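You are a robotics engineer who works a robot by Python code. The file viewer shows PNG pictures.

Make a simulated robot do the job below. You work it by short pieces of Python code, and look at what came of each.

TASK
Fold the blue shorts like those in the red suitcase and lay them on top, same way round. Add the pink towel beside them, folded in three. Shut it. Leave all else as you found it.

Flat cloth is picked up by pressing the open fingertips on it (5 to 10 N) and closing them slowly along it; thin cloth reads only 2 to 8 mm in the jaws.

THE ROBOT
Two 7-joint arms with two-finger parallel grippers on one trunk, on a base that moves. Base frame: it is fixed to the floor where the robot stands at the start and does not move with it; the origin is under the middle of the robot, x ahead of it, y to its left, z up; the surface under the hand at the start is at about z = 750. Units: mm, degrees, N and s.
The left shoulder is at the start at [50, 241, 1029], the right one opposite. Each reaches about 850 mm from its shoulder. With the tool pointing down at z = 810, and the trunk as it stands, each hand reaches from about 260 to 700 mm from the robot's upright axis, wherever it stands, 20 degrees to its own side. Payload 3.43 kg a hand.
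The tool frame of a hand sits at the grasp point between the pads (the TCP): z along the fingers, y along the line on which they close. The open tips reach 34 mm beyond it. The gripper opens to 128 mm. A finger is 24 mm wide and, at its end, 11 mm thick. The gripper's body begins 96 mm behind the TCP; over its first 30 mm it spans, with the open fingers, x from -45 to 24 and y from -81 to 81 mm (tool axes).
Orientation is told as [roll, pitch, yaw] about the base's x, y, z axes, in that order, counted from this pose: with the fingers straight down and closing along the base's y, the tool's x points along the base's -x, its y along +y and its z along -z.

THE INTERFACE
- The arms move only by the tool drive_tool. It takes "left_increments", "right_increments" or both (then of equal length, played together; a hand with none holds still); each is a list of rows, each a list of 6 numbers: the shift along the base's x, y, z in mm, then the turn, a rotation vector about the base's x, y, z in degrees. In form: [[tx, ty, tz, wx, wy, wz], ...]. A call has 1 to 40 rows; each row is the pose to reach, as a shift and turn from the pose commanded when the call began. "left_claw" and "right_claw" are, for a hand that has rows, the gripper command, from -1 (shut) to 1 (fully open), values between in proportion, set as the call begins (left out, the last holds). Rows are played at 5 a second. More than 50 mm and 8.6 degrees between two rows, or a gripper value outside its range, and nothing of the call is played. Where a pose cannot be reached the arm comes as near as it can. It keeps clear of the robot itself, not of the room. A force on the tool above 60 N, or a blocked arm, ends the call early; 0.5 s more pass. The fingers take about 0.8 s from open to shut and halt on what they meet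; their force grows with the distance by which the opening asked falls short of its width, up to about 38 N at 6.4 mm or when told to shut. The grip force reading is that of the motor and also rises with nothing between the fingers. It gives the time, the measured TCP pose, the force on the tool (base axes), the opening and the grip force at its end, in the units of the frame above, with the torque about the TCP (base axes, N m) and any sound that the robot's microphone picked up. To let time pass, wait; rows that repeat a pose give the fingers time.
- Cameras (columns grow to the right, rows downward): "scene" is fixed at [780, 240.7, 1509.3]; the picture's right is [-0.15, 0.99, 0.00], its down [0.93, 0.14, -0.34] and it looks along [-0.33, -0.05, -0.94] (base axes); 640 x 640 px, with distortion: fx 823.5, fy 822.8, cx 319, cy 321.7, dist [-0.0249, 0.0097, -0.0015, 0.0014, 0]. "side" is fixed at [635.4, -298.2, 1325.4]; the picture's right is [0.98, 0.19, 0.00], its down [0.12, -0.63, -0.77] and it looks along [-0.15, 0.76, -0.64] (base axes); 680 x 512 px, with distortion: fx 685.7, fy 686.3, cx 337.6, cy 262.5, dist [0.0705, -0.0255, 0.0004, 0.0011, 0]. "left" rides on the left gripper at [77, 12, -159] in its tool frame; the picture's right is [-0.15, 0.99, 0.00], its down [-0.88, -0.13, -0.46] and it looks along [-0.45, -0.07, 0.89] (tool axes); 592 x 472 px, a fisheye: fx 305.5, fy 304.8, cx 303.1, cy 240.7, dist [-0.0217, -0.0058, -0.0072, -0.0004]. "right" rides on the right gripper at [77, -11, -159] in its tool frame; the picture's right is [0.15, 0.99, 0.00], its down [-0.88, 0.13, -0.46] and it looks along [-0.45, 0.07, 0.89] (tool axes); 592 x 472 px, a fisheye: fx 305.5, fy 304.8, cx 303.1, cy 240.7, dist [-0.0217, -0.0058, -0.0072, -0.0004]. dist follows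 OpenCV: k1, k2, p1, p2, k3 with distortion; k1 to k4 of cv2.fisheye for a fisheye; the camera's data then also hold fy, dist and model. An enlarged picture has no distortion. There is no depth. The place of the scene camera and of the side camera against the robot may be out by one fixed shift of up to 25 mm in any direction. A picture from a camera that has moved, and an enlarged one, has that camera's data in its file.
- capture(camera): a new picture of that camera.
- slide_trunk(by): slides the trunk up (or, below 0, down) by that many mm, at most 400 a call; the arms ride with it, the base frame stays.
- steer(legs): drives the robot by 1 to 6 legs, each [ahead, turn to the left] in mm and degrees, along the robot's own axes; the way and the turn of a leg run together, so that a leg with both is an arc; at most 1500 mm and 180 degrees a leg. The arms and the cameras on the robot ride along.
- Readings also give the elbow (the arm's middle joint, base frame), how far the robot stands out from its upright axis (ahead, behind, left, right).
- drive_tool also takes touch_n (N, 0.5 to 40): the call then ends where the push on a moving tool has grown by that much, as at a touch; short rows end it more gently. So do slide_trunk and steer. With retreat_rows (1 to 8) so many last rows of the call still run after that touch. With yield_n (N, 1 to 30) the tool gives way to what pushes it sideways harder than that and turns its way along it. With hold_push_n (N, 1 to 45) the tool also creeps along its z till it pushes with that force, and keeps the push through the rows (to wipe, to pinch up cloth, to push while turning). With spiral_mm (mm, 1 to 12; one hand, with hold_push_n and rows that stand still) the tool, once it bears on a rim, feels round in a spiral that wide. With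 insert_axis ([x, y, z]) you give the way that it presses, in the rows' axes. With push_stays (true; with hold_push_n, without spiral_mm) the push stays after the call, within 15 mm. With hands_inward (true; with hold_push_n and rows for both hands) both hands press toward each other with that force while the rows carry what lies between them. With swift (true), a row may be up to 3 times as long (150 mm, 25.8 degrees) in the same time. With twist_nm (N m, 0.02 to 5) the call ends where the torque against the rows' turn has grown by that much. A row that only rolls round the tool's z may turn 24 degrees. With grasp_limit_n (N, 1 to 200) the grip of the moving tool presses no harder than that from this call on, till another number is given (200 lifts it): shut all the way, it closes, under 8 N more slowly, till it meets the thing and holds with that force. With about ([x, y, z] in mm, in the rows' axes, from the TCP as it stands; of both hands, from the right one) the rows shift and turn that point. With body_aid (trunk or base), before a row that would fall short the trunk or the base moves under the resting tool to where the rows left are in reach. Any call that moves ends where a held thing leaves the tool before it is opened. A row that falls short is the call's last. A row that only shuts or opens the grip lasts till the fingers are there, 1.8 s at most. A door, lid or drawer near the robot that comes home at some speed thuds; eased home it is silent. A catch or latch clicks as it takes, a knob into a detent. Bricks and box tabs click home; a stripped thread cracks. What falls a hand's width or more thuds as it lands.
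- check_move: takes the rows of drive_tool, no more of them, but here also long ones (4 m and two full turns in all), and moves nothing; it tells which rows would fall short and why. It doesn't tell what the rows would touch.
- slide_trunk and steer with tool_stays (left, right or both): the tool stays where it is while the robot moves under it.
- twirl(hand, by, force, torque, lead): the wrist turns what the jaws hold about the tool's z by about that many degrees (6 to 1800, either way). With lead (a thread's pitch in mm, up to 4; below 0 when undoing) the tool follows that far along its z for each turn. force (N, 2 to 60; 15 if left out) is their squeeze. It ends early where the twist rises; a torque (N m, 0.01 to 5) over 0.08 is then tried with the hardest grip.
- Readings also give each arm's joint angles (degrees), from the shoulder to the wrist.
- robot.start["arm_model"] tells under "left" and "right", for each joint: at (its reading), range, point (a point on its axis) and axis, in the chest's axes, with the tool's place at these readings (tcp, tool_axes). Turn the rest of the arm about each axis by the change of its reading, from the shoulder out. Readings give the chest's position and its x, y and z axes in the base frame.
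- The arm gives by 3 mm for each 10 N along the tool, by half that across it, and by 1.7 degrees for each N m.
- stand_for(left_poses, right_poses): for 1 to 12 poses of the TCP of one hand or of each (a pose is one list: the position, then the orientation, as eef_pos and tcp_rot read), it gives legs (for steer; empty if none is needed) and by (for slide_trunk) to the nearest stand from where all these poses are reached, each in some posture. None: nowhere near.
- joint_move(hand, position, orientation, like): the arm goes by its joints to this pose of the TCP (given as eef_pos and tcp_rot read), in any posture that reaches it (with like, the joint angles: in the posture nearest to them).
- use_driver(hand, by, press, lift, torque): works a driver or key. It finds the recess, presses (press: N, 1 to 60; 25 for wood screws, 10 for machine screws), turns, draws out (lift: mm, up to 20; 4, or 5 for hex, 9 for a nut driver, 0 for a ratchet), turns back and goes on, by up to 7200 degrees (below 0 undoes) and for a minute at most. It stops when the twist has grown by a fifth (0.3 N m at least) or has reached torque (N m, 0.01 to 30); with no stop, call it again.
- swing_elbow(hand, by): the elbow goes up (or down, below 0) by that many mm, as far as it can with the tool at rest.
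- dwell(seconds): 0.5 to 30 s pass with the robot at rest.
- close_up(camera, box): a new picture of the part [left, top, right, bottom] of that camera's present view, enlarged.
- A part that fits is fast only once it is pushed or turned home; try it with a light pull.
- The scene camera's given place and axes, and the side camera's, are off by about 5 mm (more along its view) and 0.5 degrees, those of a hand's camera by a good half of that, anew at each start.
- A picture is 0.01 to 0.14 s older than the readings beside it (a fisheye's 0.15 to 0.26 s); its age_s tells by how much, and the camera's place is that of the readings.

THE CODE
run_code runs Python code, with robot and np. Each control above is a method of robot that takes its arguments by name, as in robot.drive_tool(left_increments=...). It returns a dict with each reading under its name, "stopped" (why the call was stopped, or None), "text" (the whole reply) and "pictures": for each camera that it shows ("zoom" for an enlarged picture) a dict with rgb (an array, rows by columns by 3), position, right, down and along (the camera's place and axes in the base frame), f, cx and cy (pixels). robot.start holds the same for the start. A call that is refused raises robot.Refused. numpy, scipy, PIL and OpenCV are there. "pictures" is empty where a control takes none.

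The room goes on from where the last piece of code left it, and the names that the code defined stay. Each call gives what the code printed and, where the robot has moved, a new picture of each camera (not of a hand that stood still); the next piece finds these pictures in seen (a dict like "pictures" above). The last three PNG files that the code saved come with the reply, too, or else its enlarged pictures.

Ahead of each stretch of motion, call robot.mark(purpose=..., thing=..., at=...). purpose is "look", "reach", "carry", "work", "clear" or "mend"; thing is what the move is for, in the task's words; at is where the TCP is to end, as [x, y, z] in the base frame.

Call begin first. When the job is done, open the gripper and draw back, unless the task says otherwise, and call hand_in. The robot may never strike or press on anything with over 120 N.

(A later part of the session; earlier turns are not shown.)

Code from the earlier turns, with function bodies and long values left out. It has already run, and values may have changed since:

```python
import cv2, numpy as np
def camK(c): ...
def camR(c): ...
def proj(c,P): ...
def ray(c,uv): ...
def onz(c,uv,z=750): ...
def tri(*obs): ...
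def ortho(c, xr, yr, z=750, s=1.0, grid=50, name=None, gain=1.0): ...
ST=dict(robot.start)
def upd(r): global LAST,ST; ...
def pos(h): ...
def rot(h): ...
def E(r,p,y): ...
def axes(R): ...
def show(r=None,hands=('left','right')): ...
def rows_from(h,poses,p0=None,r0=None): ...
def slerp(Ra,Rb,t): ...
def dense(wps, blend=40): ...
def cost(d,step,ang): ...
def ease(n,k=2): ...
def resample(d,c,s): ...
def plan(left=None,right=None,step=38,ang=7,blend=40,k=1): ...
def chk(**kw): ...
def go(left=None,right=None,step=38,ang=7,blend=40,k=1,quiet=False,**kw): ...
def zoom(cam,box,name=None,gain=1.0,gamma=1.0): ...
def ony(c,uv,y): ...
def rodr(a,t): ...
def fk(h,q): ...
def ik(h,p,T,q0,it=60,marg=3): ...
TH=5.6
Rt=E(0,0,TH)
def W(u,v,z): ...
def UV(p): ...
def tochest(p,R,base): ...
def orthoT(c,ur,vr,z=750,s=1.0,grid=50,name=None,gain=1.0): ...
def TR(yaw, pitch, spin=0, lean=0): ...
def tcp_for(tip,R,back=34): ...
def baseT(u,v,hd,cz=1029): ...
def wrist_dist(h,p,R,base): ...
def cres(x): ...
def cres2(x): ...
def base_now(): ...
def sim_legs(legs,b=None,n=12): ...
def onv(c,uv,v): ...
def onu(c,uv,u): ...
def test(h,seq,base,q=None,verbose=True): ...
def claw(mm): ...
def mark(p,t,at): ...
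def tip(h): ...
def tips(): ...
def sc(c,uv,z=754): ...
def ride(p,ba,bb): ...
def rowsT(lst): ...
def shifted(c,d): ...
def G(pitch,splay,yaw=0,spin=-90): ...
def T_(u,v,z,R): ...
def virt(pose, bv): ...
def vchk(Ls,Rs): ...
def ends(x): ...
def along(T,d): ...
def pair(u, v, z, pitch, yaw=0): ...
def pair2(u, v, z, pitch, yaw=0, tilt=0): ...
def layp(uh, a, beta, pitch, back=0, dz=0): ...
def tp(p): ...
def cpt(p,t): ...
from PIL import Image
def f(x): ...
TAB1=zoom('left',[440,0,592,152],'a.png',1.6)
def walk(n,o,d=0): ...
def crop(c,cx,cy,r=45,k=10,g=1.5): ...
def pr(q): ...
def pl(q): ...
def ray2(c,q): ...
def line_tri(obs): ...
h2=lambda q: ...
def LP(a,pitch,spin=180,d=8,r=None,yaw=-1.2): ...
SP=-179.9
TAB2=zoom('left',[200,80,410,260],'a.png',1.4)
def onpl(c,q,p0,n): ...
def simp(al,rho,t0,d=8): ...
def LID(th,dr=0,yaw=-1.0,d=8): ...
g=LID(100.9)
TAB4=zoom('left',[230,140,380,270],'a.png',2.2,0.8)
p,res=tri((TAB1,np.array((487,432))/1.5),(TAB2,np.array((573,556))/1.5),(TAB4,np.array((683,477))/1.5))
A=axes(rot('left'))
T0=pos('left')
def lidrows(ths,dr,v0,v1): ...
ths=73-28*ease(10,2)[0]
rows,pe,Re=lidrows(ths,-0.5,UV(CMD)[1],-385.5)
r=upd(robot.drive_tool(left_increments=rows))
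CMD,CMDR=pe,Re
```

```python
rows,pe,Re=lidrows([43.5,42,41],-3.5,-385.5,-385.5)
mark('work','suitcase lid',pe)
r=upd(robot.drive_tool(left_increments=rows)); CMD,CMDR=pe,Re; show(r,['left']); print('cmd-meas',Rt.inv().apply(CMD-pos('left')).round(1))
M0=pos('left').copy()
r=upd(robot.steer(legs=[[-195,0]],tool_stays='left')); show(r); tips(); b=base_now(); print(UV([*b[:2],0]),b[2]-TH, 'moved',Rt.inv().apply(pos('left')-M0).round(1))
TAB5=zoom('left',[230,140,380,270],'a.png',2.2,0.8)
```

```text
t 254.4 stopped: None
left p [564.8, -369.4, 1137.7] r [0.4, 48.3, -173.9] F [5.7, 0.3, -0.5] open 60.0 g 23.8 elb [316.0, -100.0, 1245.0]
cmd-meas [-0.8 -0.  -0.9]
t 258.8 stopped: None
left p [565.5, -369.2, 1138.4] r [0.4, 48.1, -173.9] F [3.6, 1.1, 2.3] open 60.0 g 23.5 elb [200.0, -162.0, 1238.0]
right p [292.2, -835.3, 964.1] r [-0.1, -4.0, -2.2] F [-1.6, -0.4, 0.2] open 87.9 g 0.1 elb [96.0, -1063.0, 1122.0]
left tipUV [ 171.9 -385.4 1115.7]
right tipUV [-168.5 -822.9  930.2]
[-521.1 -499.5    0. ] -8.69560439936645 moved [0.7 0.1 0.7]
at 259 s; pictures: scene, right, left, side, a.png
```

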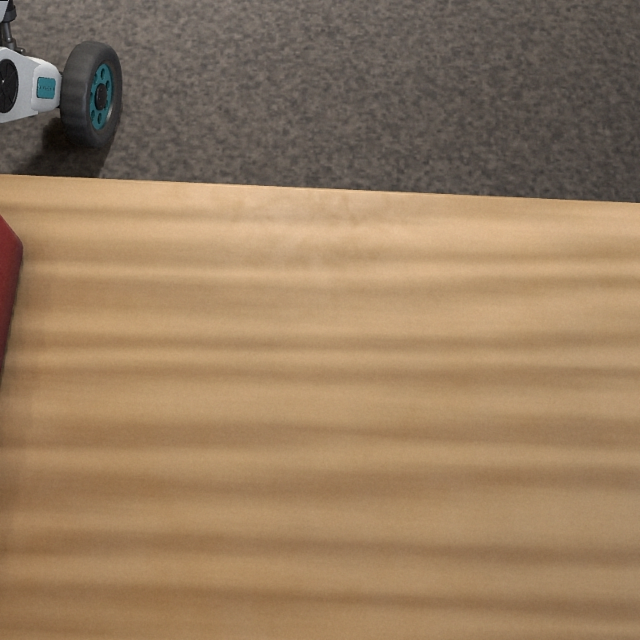

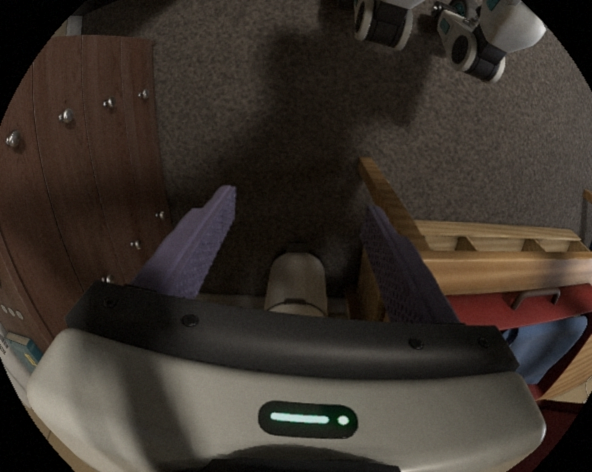

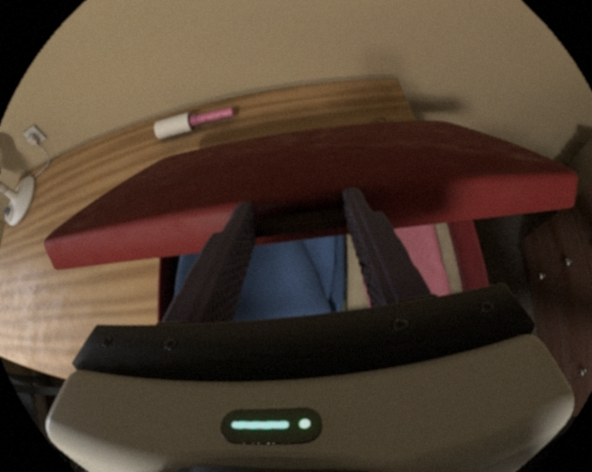

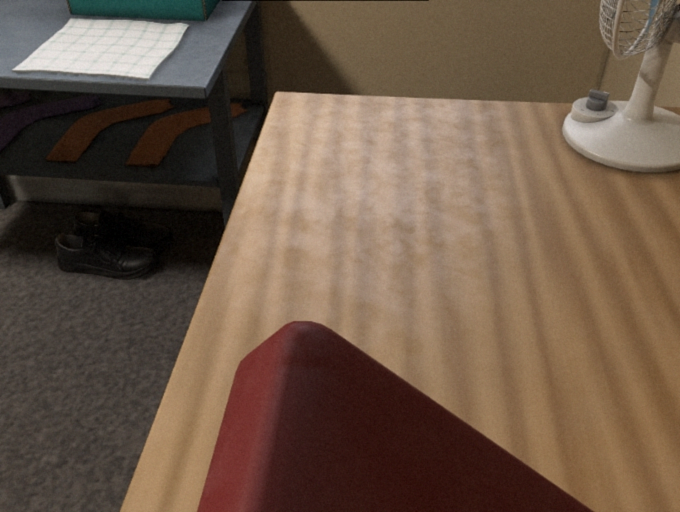

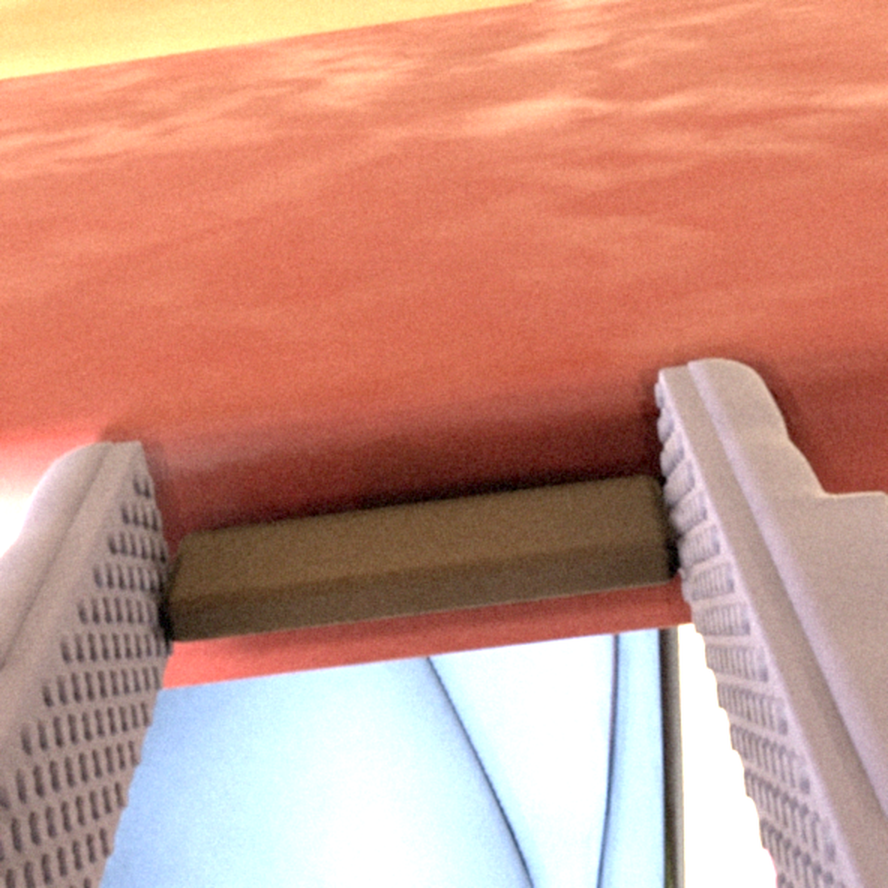

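```python
CMD,CMDR=pos('left').copy(),rot('left')
ths=41-38*ease(14,2)[0]
rows,pe,Re=lidrows(ths,-3.8,-385.4,-385.2)
rows2,_,_=lidrows([1,-1.5],-3.8,-385.4,-385.2)
t=robot.check_move(left_increments=rows+rows2)['text']; print(t)
if t.startswith('every'):
    mark('work','suitcase lid',pe)
    r=upd(robot.drive_tool(left_increments=rows)); CMD,CMDR=pe,Re; show(r,['left']); tips(); print(ST['left_torque'],'cmd-meas',Rt.inv().apply(CMD-pos('left')).round(1))
    TAB5=zoom('left',[230,140,380,270],'a.png',2.0,0.8); zr=zoom('right',[440,260,592,380],'b.png',2.0)
```

```text
every row is in reach
t 262.0 stopped: None
left p [449.7, -380.2, 903.2] r [0.3, 76.2, -174.0] F [1.3, 2.1, 1.9] open 60.0 g 23.3 elb [234.0, -139.0, 1103.0]
left tipUV [  63.3 -384.9  895.1]
right tipUV [-168.7 -823.2  930.1]
[0.01, 0.2, -0.06] cmd-meas [ 1.3 -0.2 -0.9]
at 262 s; pictures: scene, left, side, a.png, b.png
```

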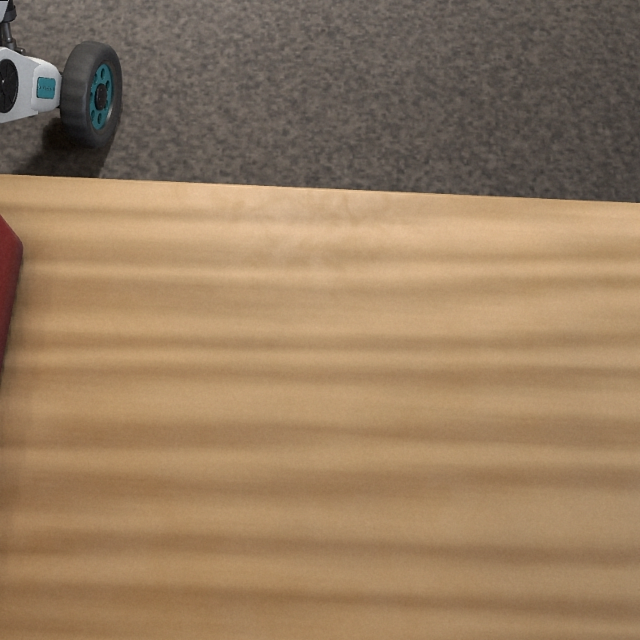

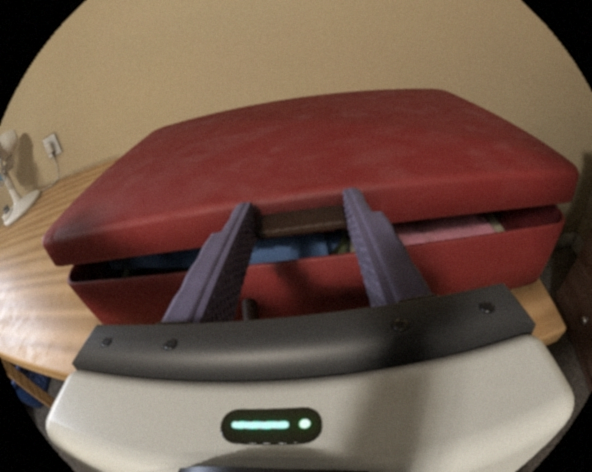

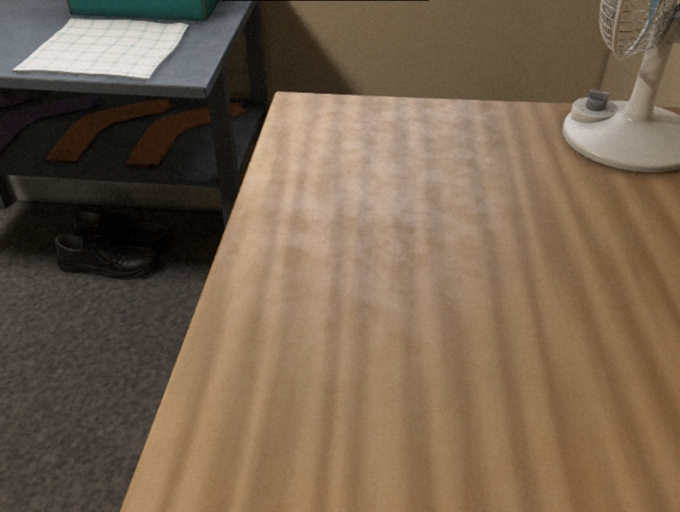

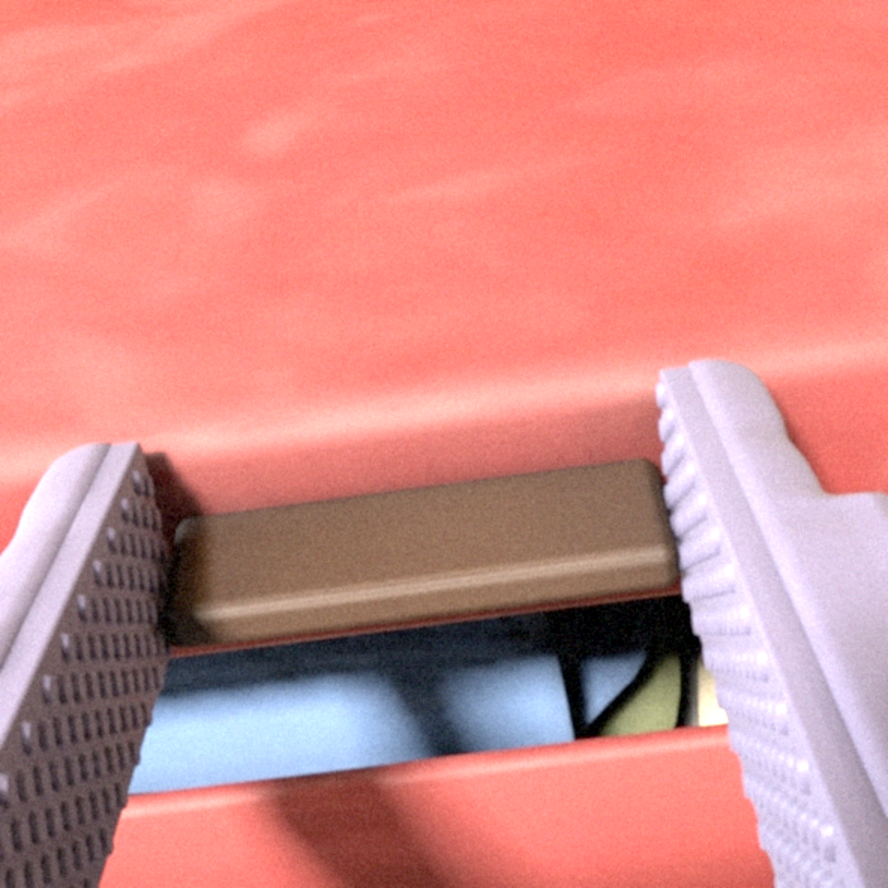

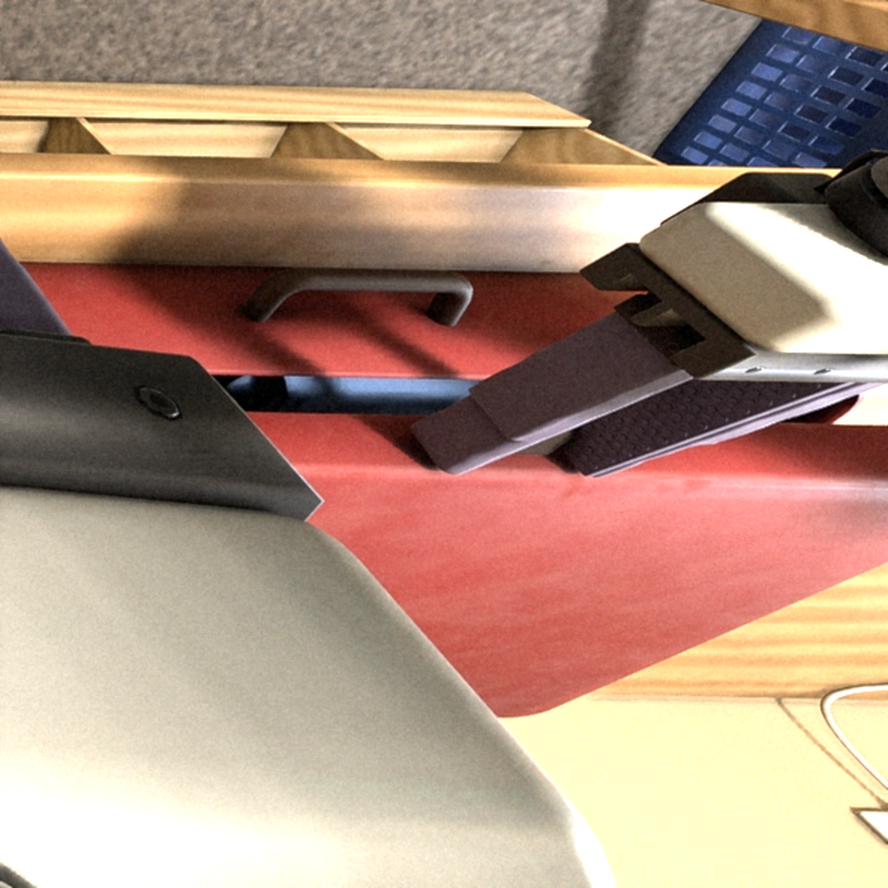

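```python
rows,pe,Re=lidrows([2.3,1.6,1.0,0.5,0.1,-0.3,-0.7,-1.1,-1.5],-3.0,-385.2,-385.2)
mark('work','suitcase lid',LID(0,-3,0)[0])
r=upd(robot.drive_tool(left_increments=rows,touch_n=8)); show(r,['left']); tips(); print(r['text'][:300])
print([l for l in r['text'].split('\n') if 'sound' in l.lower() or 'click' in l.lower() or 'thud' in l.lower()])
TAB5=zoom('left',[200,140,420,290],'a.png',1.6,0.9); zr=zoom('right',[440,260,592,380],'b.png',2.0)
```

```text
t 264.5 stopped: stopped in row 9 (left hand): the force on the tool changed by as much as was asked; the commanded pose now lies on the row's line, as far along as the tool got
left p [447.0, -380.5, 876.9] r [0.0, 79.4, -174.2] F [0.3, 2.9, -2.5] open 59.7 g 23.1 elb [233.0, -139.0, 1061.0]
left tipUV [  61.  -384.9  870.6]
right tipUV [-168.6 -823.2  930. ]
time_s: 264.5
left_eef_pos: [447.0, -380.5, 876.9]
left_tcp_rot: [0.0, 79.4, -174.2]
left_ft_force: [0.3, 2.9, -2.5]
left_torque: [0.1, -0.27, -0.03]
left_opening: 59.7
left_finger_force: 23.1
left_joint angles: [87.4, 39.7, -124.1, 127.6, -9.8, -97.0, -61.6]
left_elbow: [233.0, -139.0, 1061.0]
righ
[]
at 264 s; pictures: scene, left, side, a.png, b.png
```

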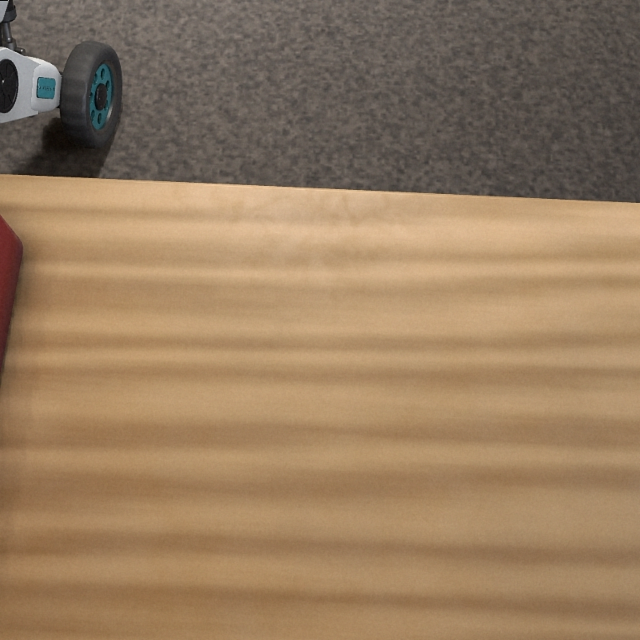

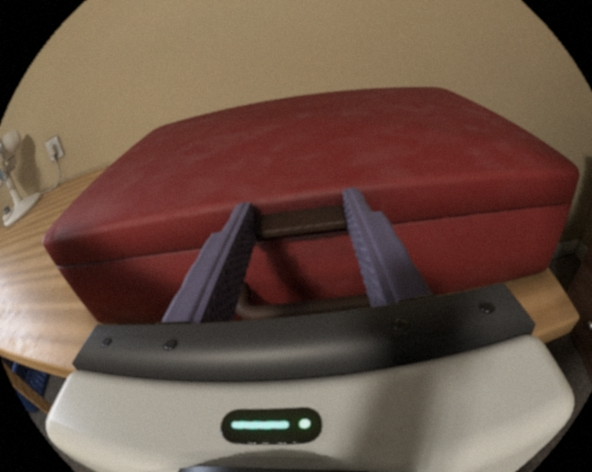

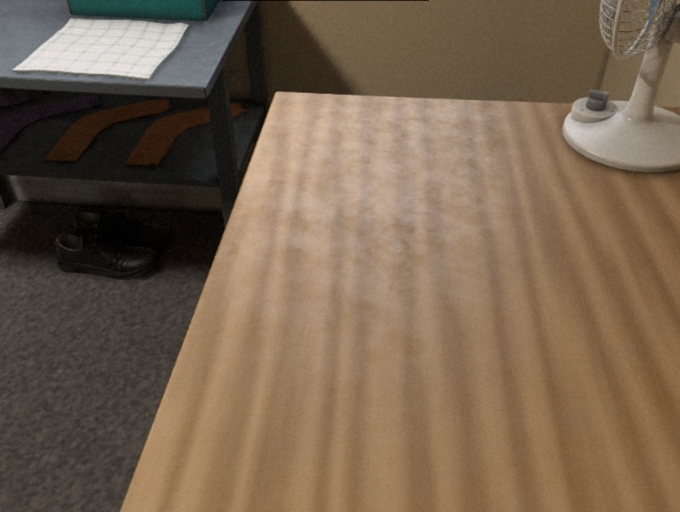

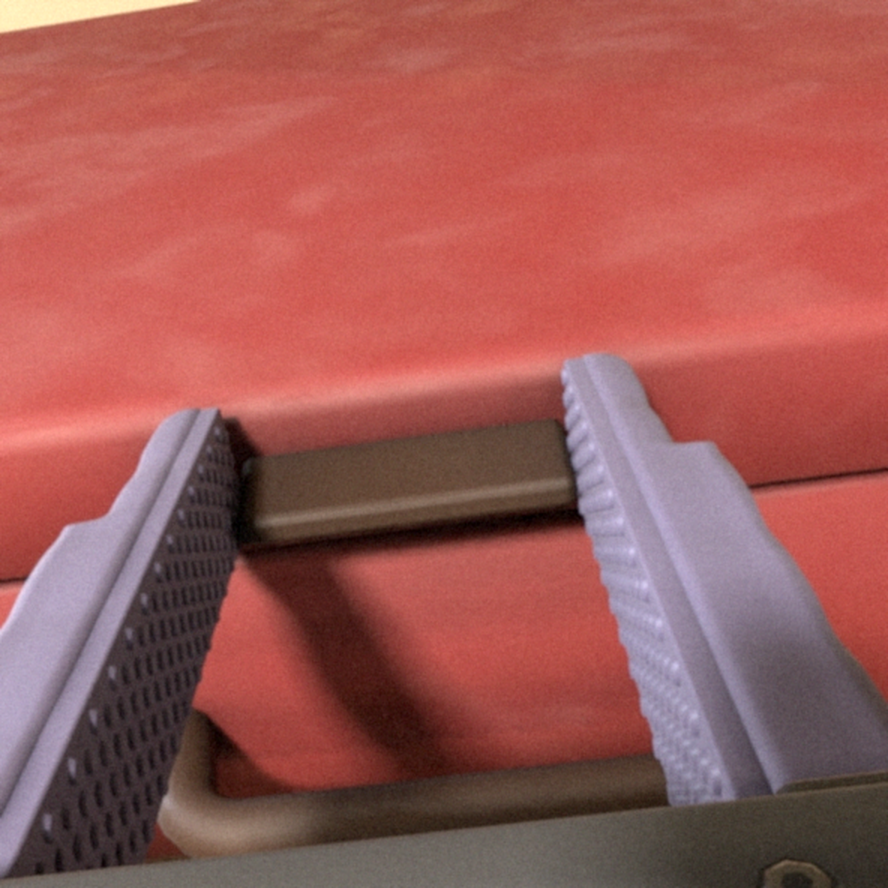

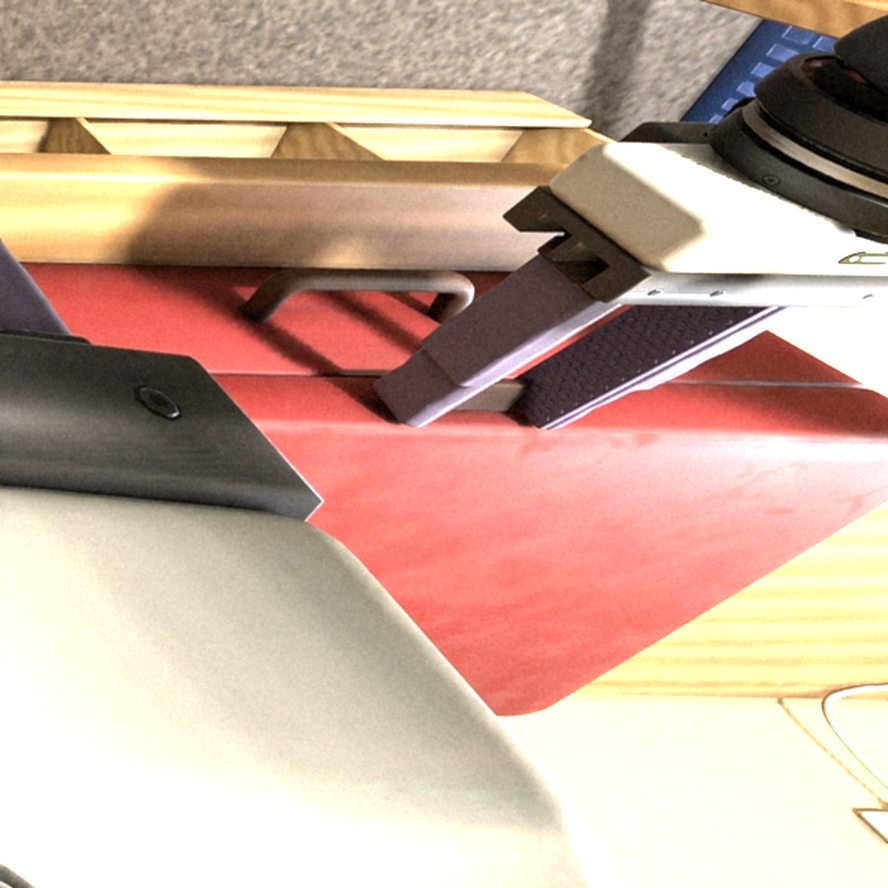

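```python
P=(pos('left').copy(),rot('left'))
Lc=[along(P,-30),T_(-45,-365,915,G(50,0,0,SP)),T_(-80,-340,950,G(32,0,0,SP))]
p=plan(Lc,None,26,7,25,2); p['left_increments']=[[0]*6]*2+p['left_increments']
t=robot.check_move(**p)['text']; print(t)
if t.startswith('every'):
    mark('clear','suitcase lid',Lc[-1][0])
    r=upd(robot.drive_tool(**p,left_claw=claw(100),grasp_limit_n=200)); show(r); tips(); print(r['text'][-300:])
    zl=zoom('left',[40,0,592,260],'a.png',1.4); zr=zoom('right',[440,260,592,380],'b.png',1.7)
```

```text
left hand would fall short: row 7, 8, 9, 10, 11, 12 (row 7: joint 4 at its end (1 is at the shoulder); short by 18.0 mm and 6.0 degrees; another posture of the arm reaches the last pose; with body_aid the robot looks for a place from which the rows are in reach)
at 264 s; pictures: scene, side
```

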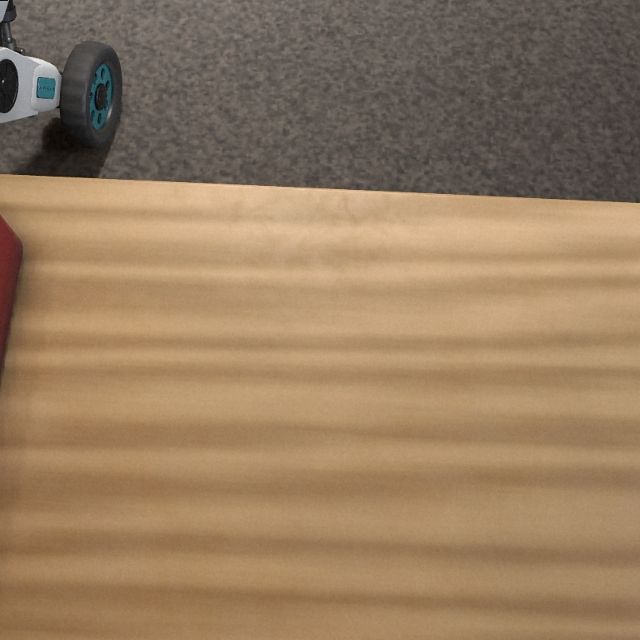

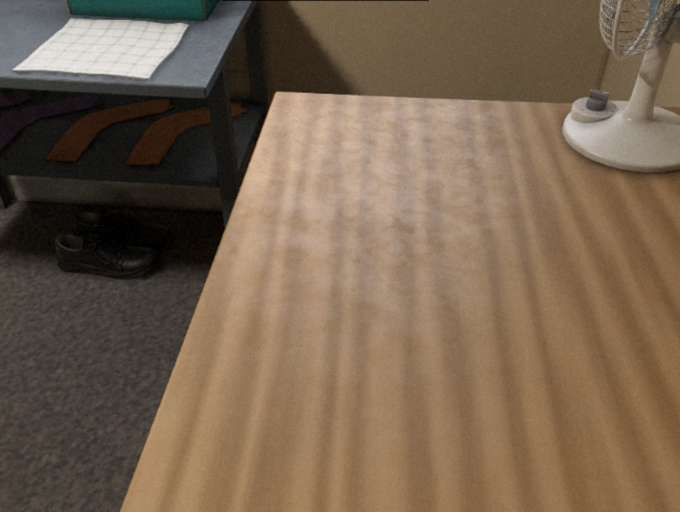

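```python
Lc=[T_(34,-385,873,G(72,0,0,SP)),T_(-8,-388,895,G(47,0,0,SP)),T_(-65,-392,915,G(24,0,0,SP))]
p=plan(Lc,None,24,7,18,2); p['left_increments']=[[0]*6]*2+p['left_increments']
t=robot.check_move(**p)['text']; print(t)
if t.startswith('every'):
    mark('clear','suitcase lid',Lc[-1][0])
    r=upd(robot.drive_tool(**p,left_claw=claw(100),grasp_limit_n=200)); show(r); tips(); print(r['text'][-300:])
    zl=zoom('left',[40,0,592,260],'a.png',1.4); zr=zoom('right',[440,260,592,380],'b.png',1.7)
```

```text
every row is in reach
t 268.8 stopped: None
left p [343.0, -397.6, 945.3] r [0.1, 23.9, -174.5] F [-0.8, -0.6, -0.1] open 99.8 g 0.1 elb [201.0, -109.0, 1154.0]
right p [292.2, -835.7, 963.9] r [-0.1, -4.0, -2.2] F [-1.0, -0.2, 0.3] open 87.9 g 0.1 elb [96.0, -1063.0, 1122.0]
left tipUV [ -63.8 -392.   914.2]
right tipUV [-168.6 -823.3  930. ]
w a turn about the tool's z of: [80.0, -260.0]
trunk travel left (down, up): [-254.0, 147.0]
robot x, y, heading: [-86.0, -545.6, -2.8]
stands out: [460.0, 280.0, 510.0, 570.0]
chest position: [-87.8, -548.5, 1082.8]
chest axes: [[0.9985, -0.0541, 0.0], [0.0541, 0.9985, -0.0001], [0.0, 0.0001, 1.0]]
at 269 s; pictures: scene, left, side, a.png, b.png
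```

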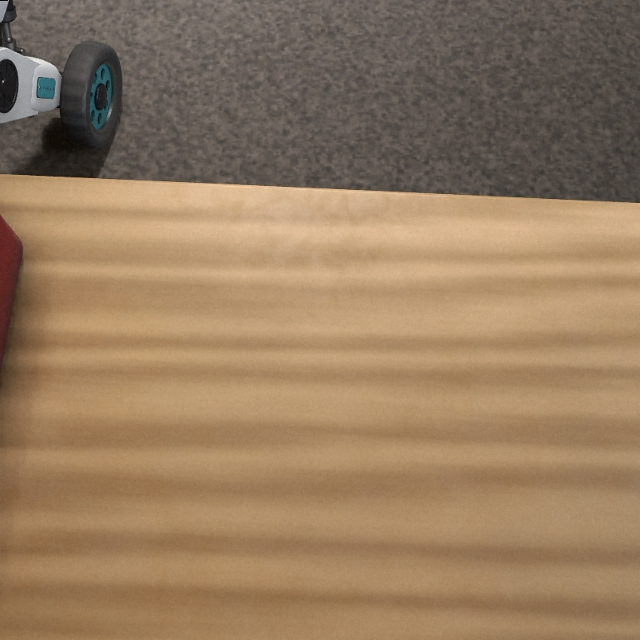

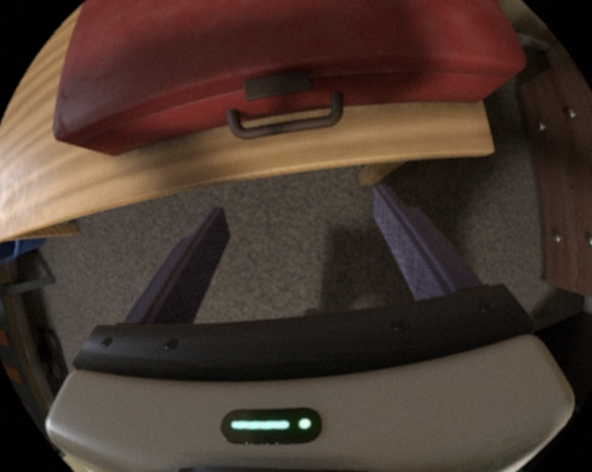

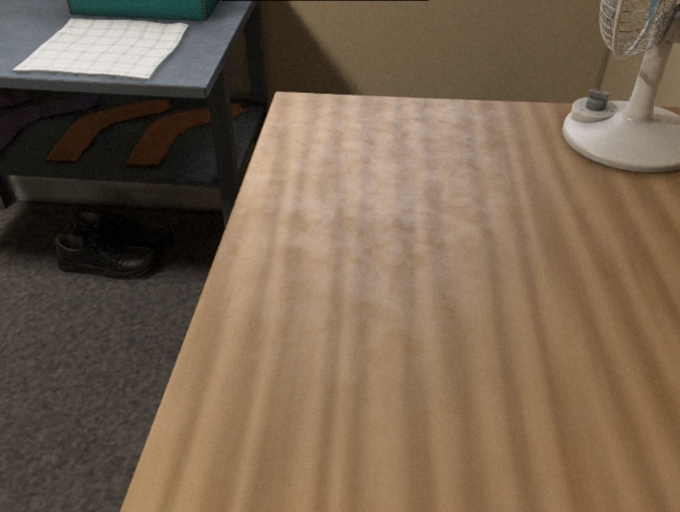

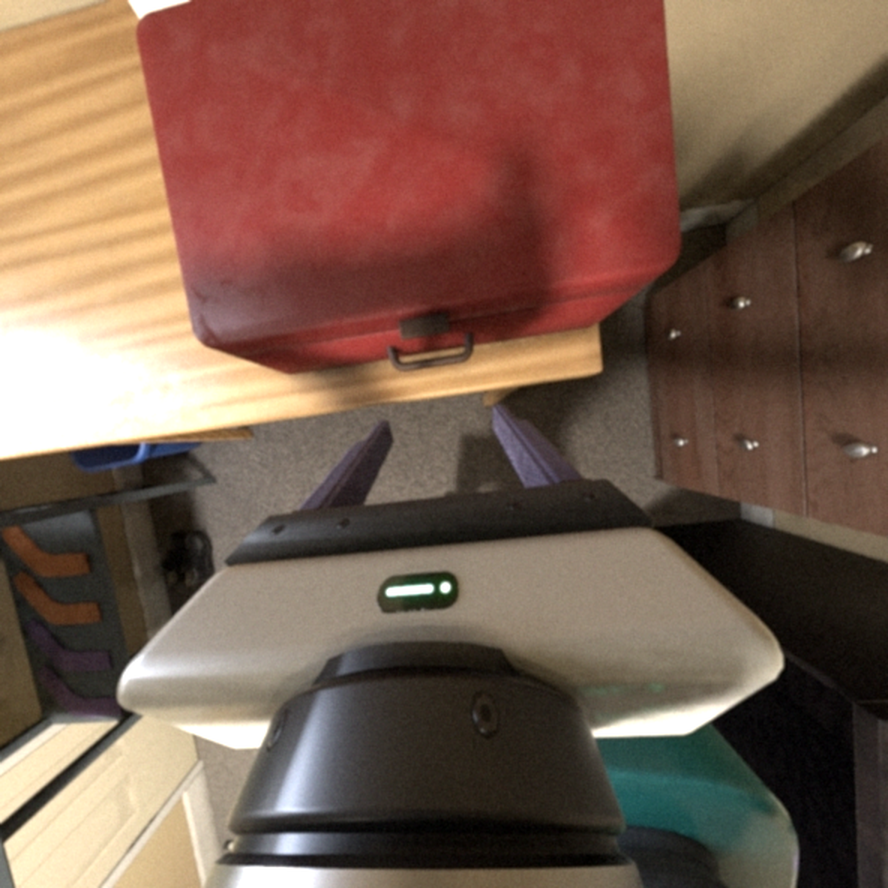

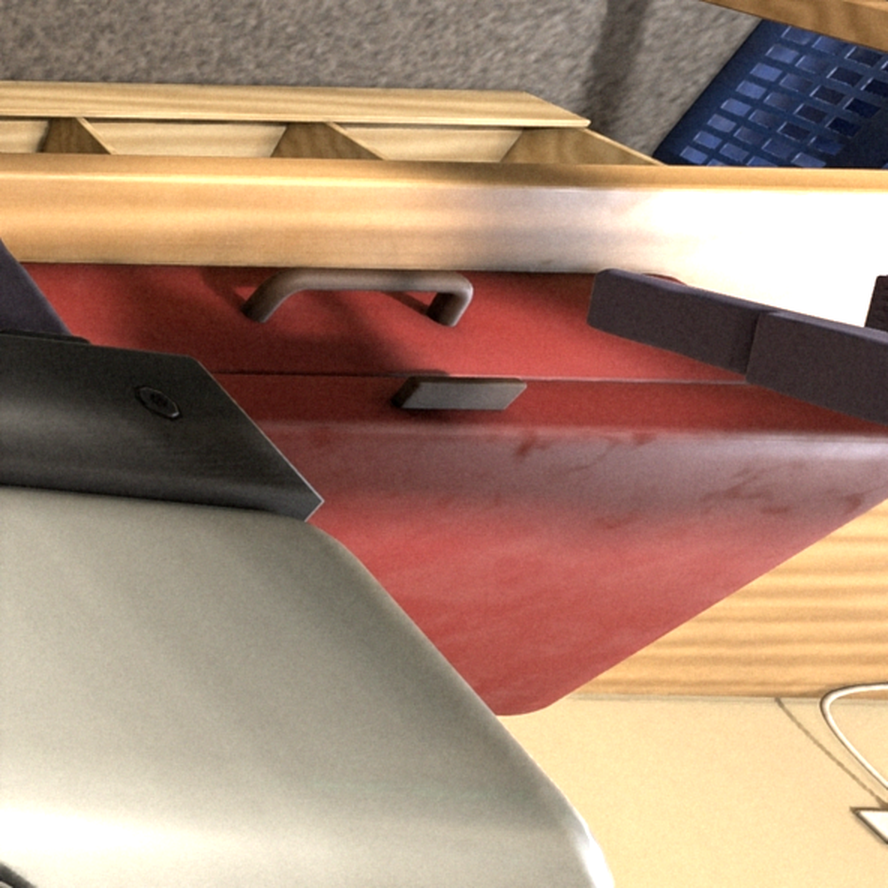

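```python
sp=robot.start['pictures']
im=Image.new('RGB',(1360,1152))
im.paste(Image.fromarray(sp['scene']['rgb']),(0,0)); im.paste(Image.fromarray(seen['scene']['rgb']),(680,0))
im.paste(Image.fromarray(sp['side']['rgb']),(0,640)); im.paste(Image.fromarray(seen['side']['rgb']),(680,640)); im.save('a.png')
```

```text
at 269 s; pictures: a.png
```

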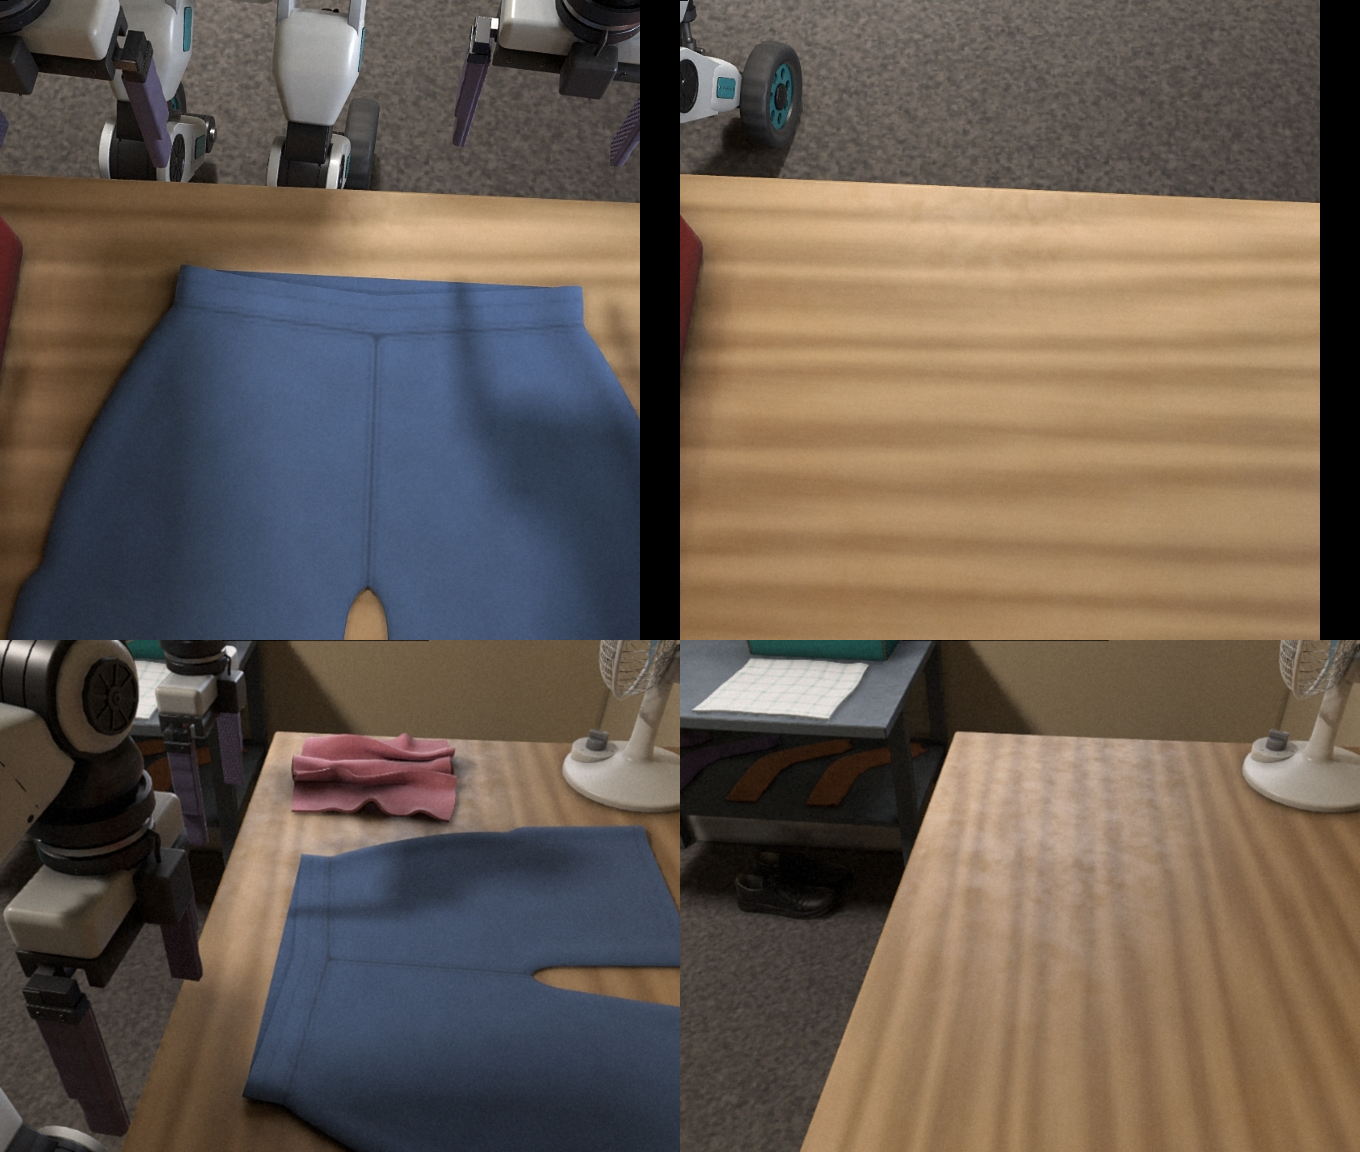

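Request:
hand_in()

```text
Handed in.
```

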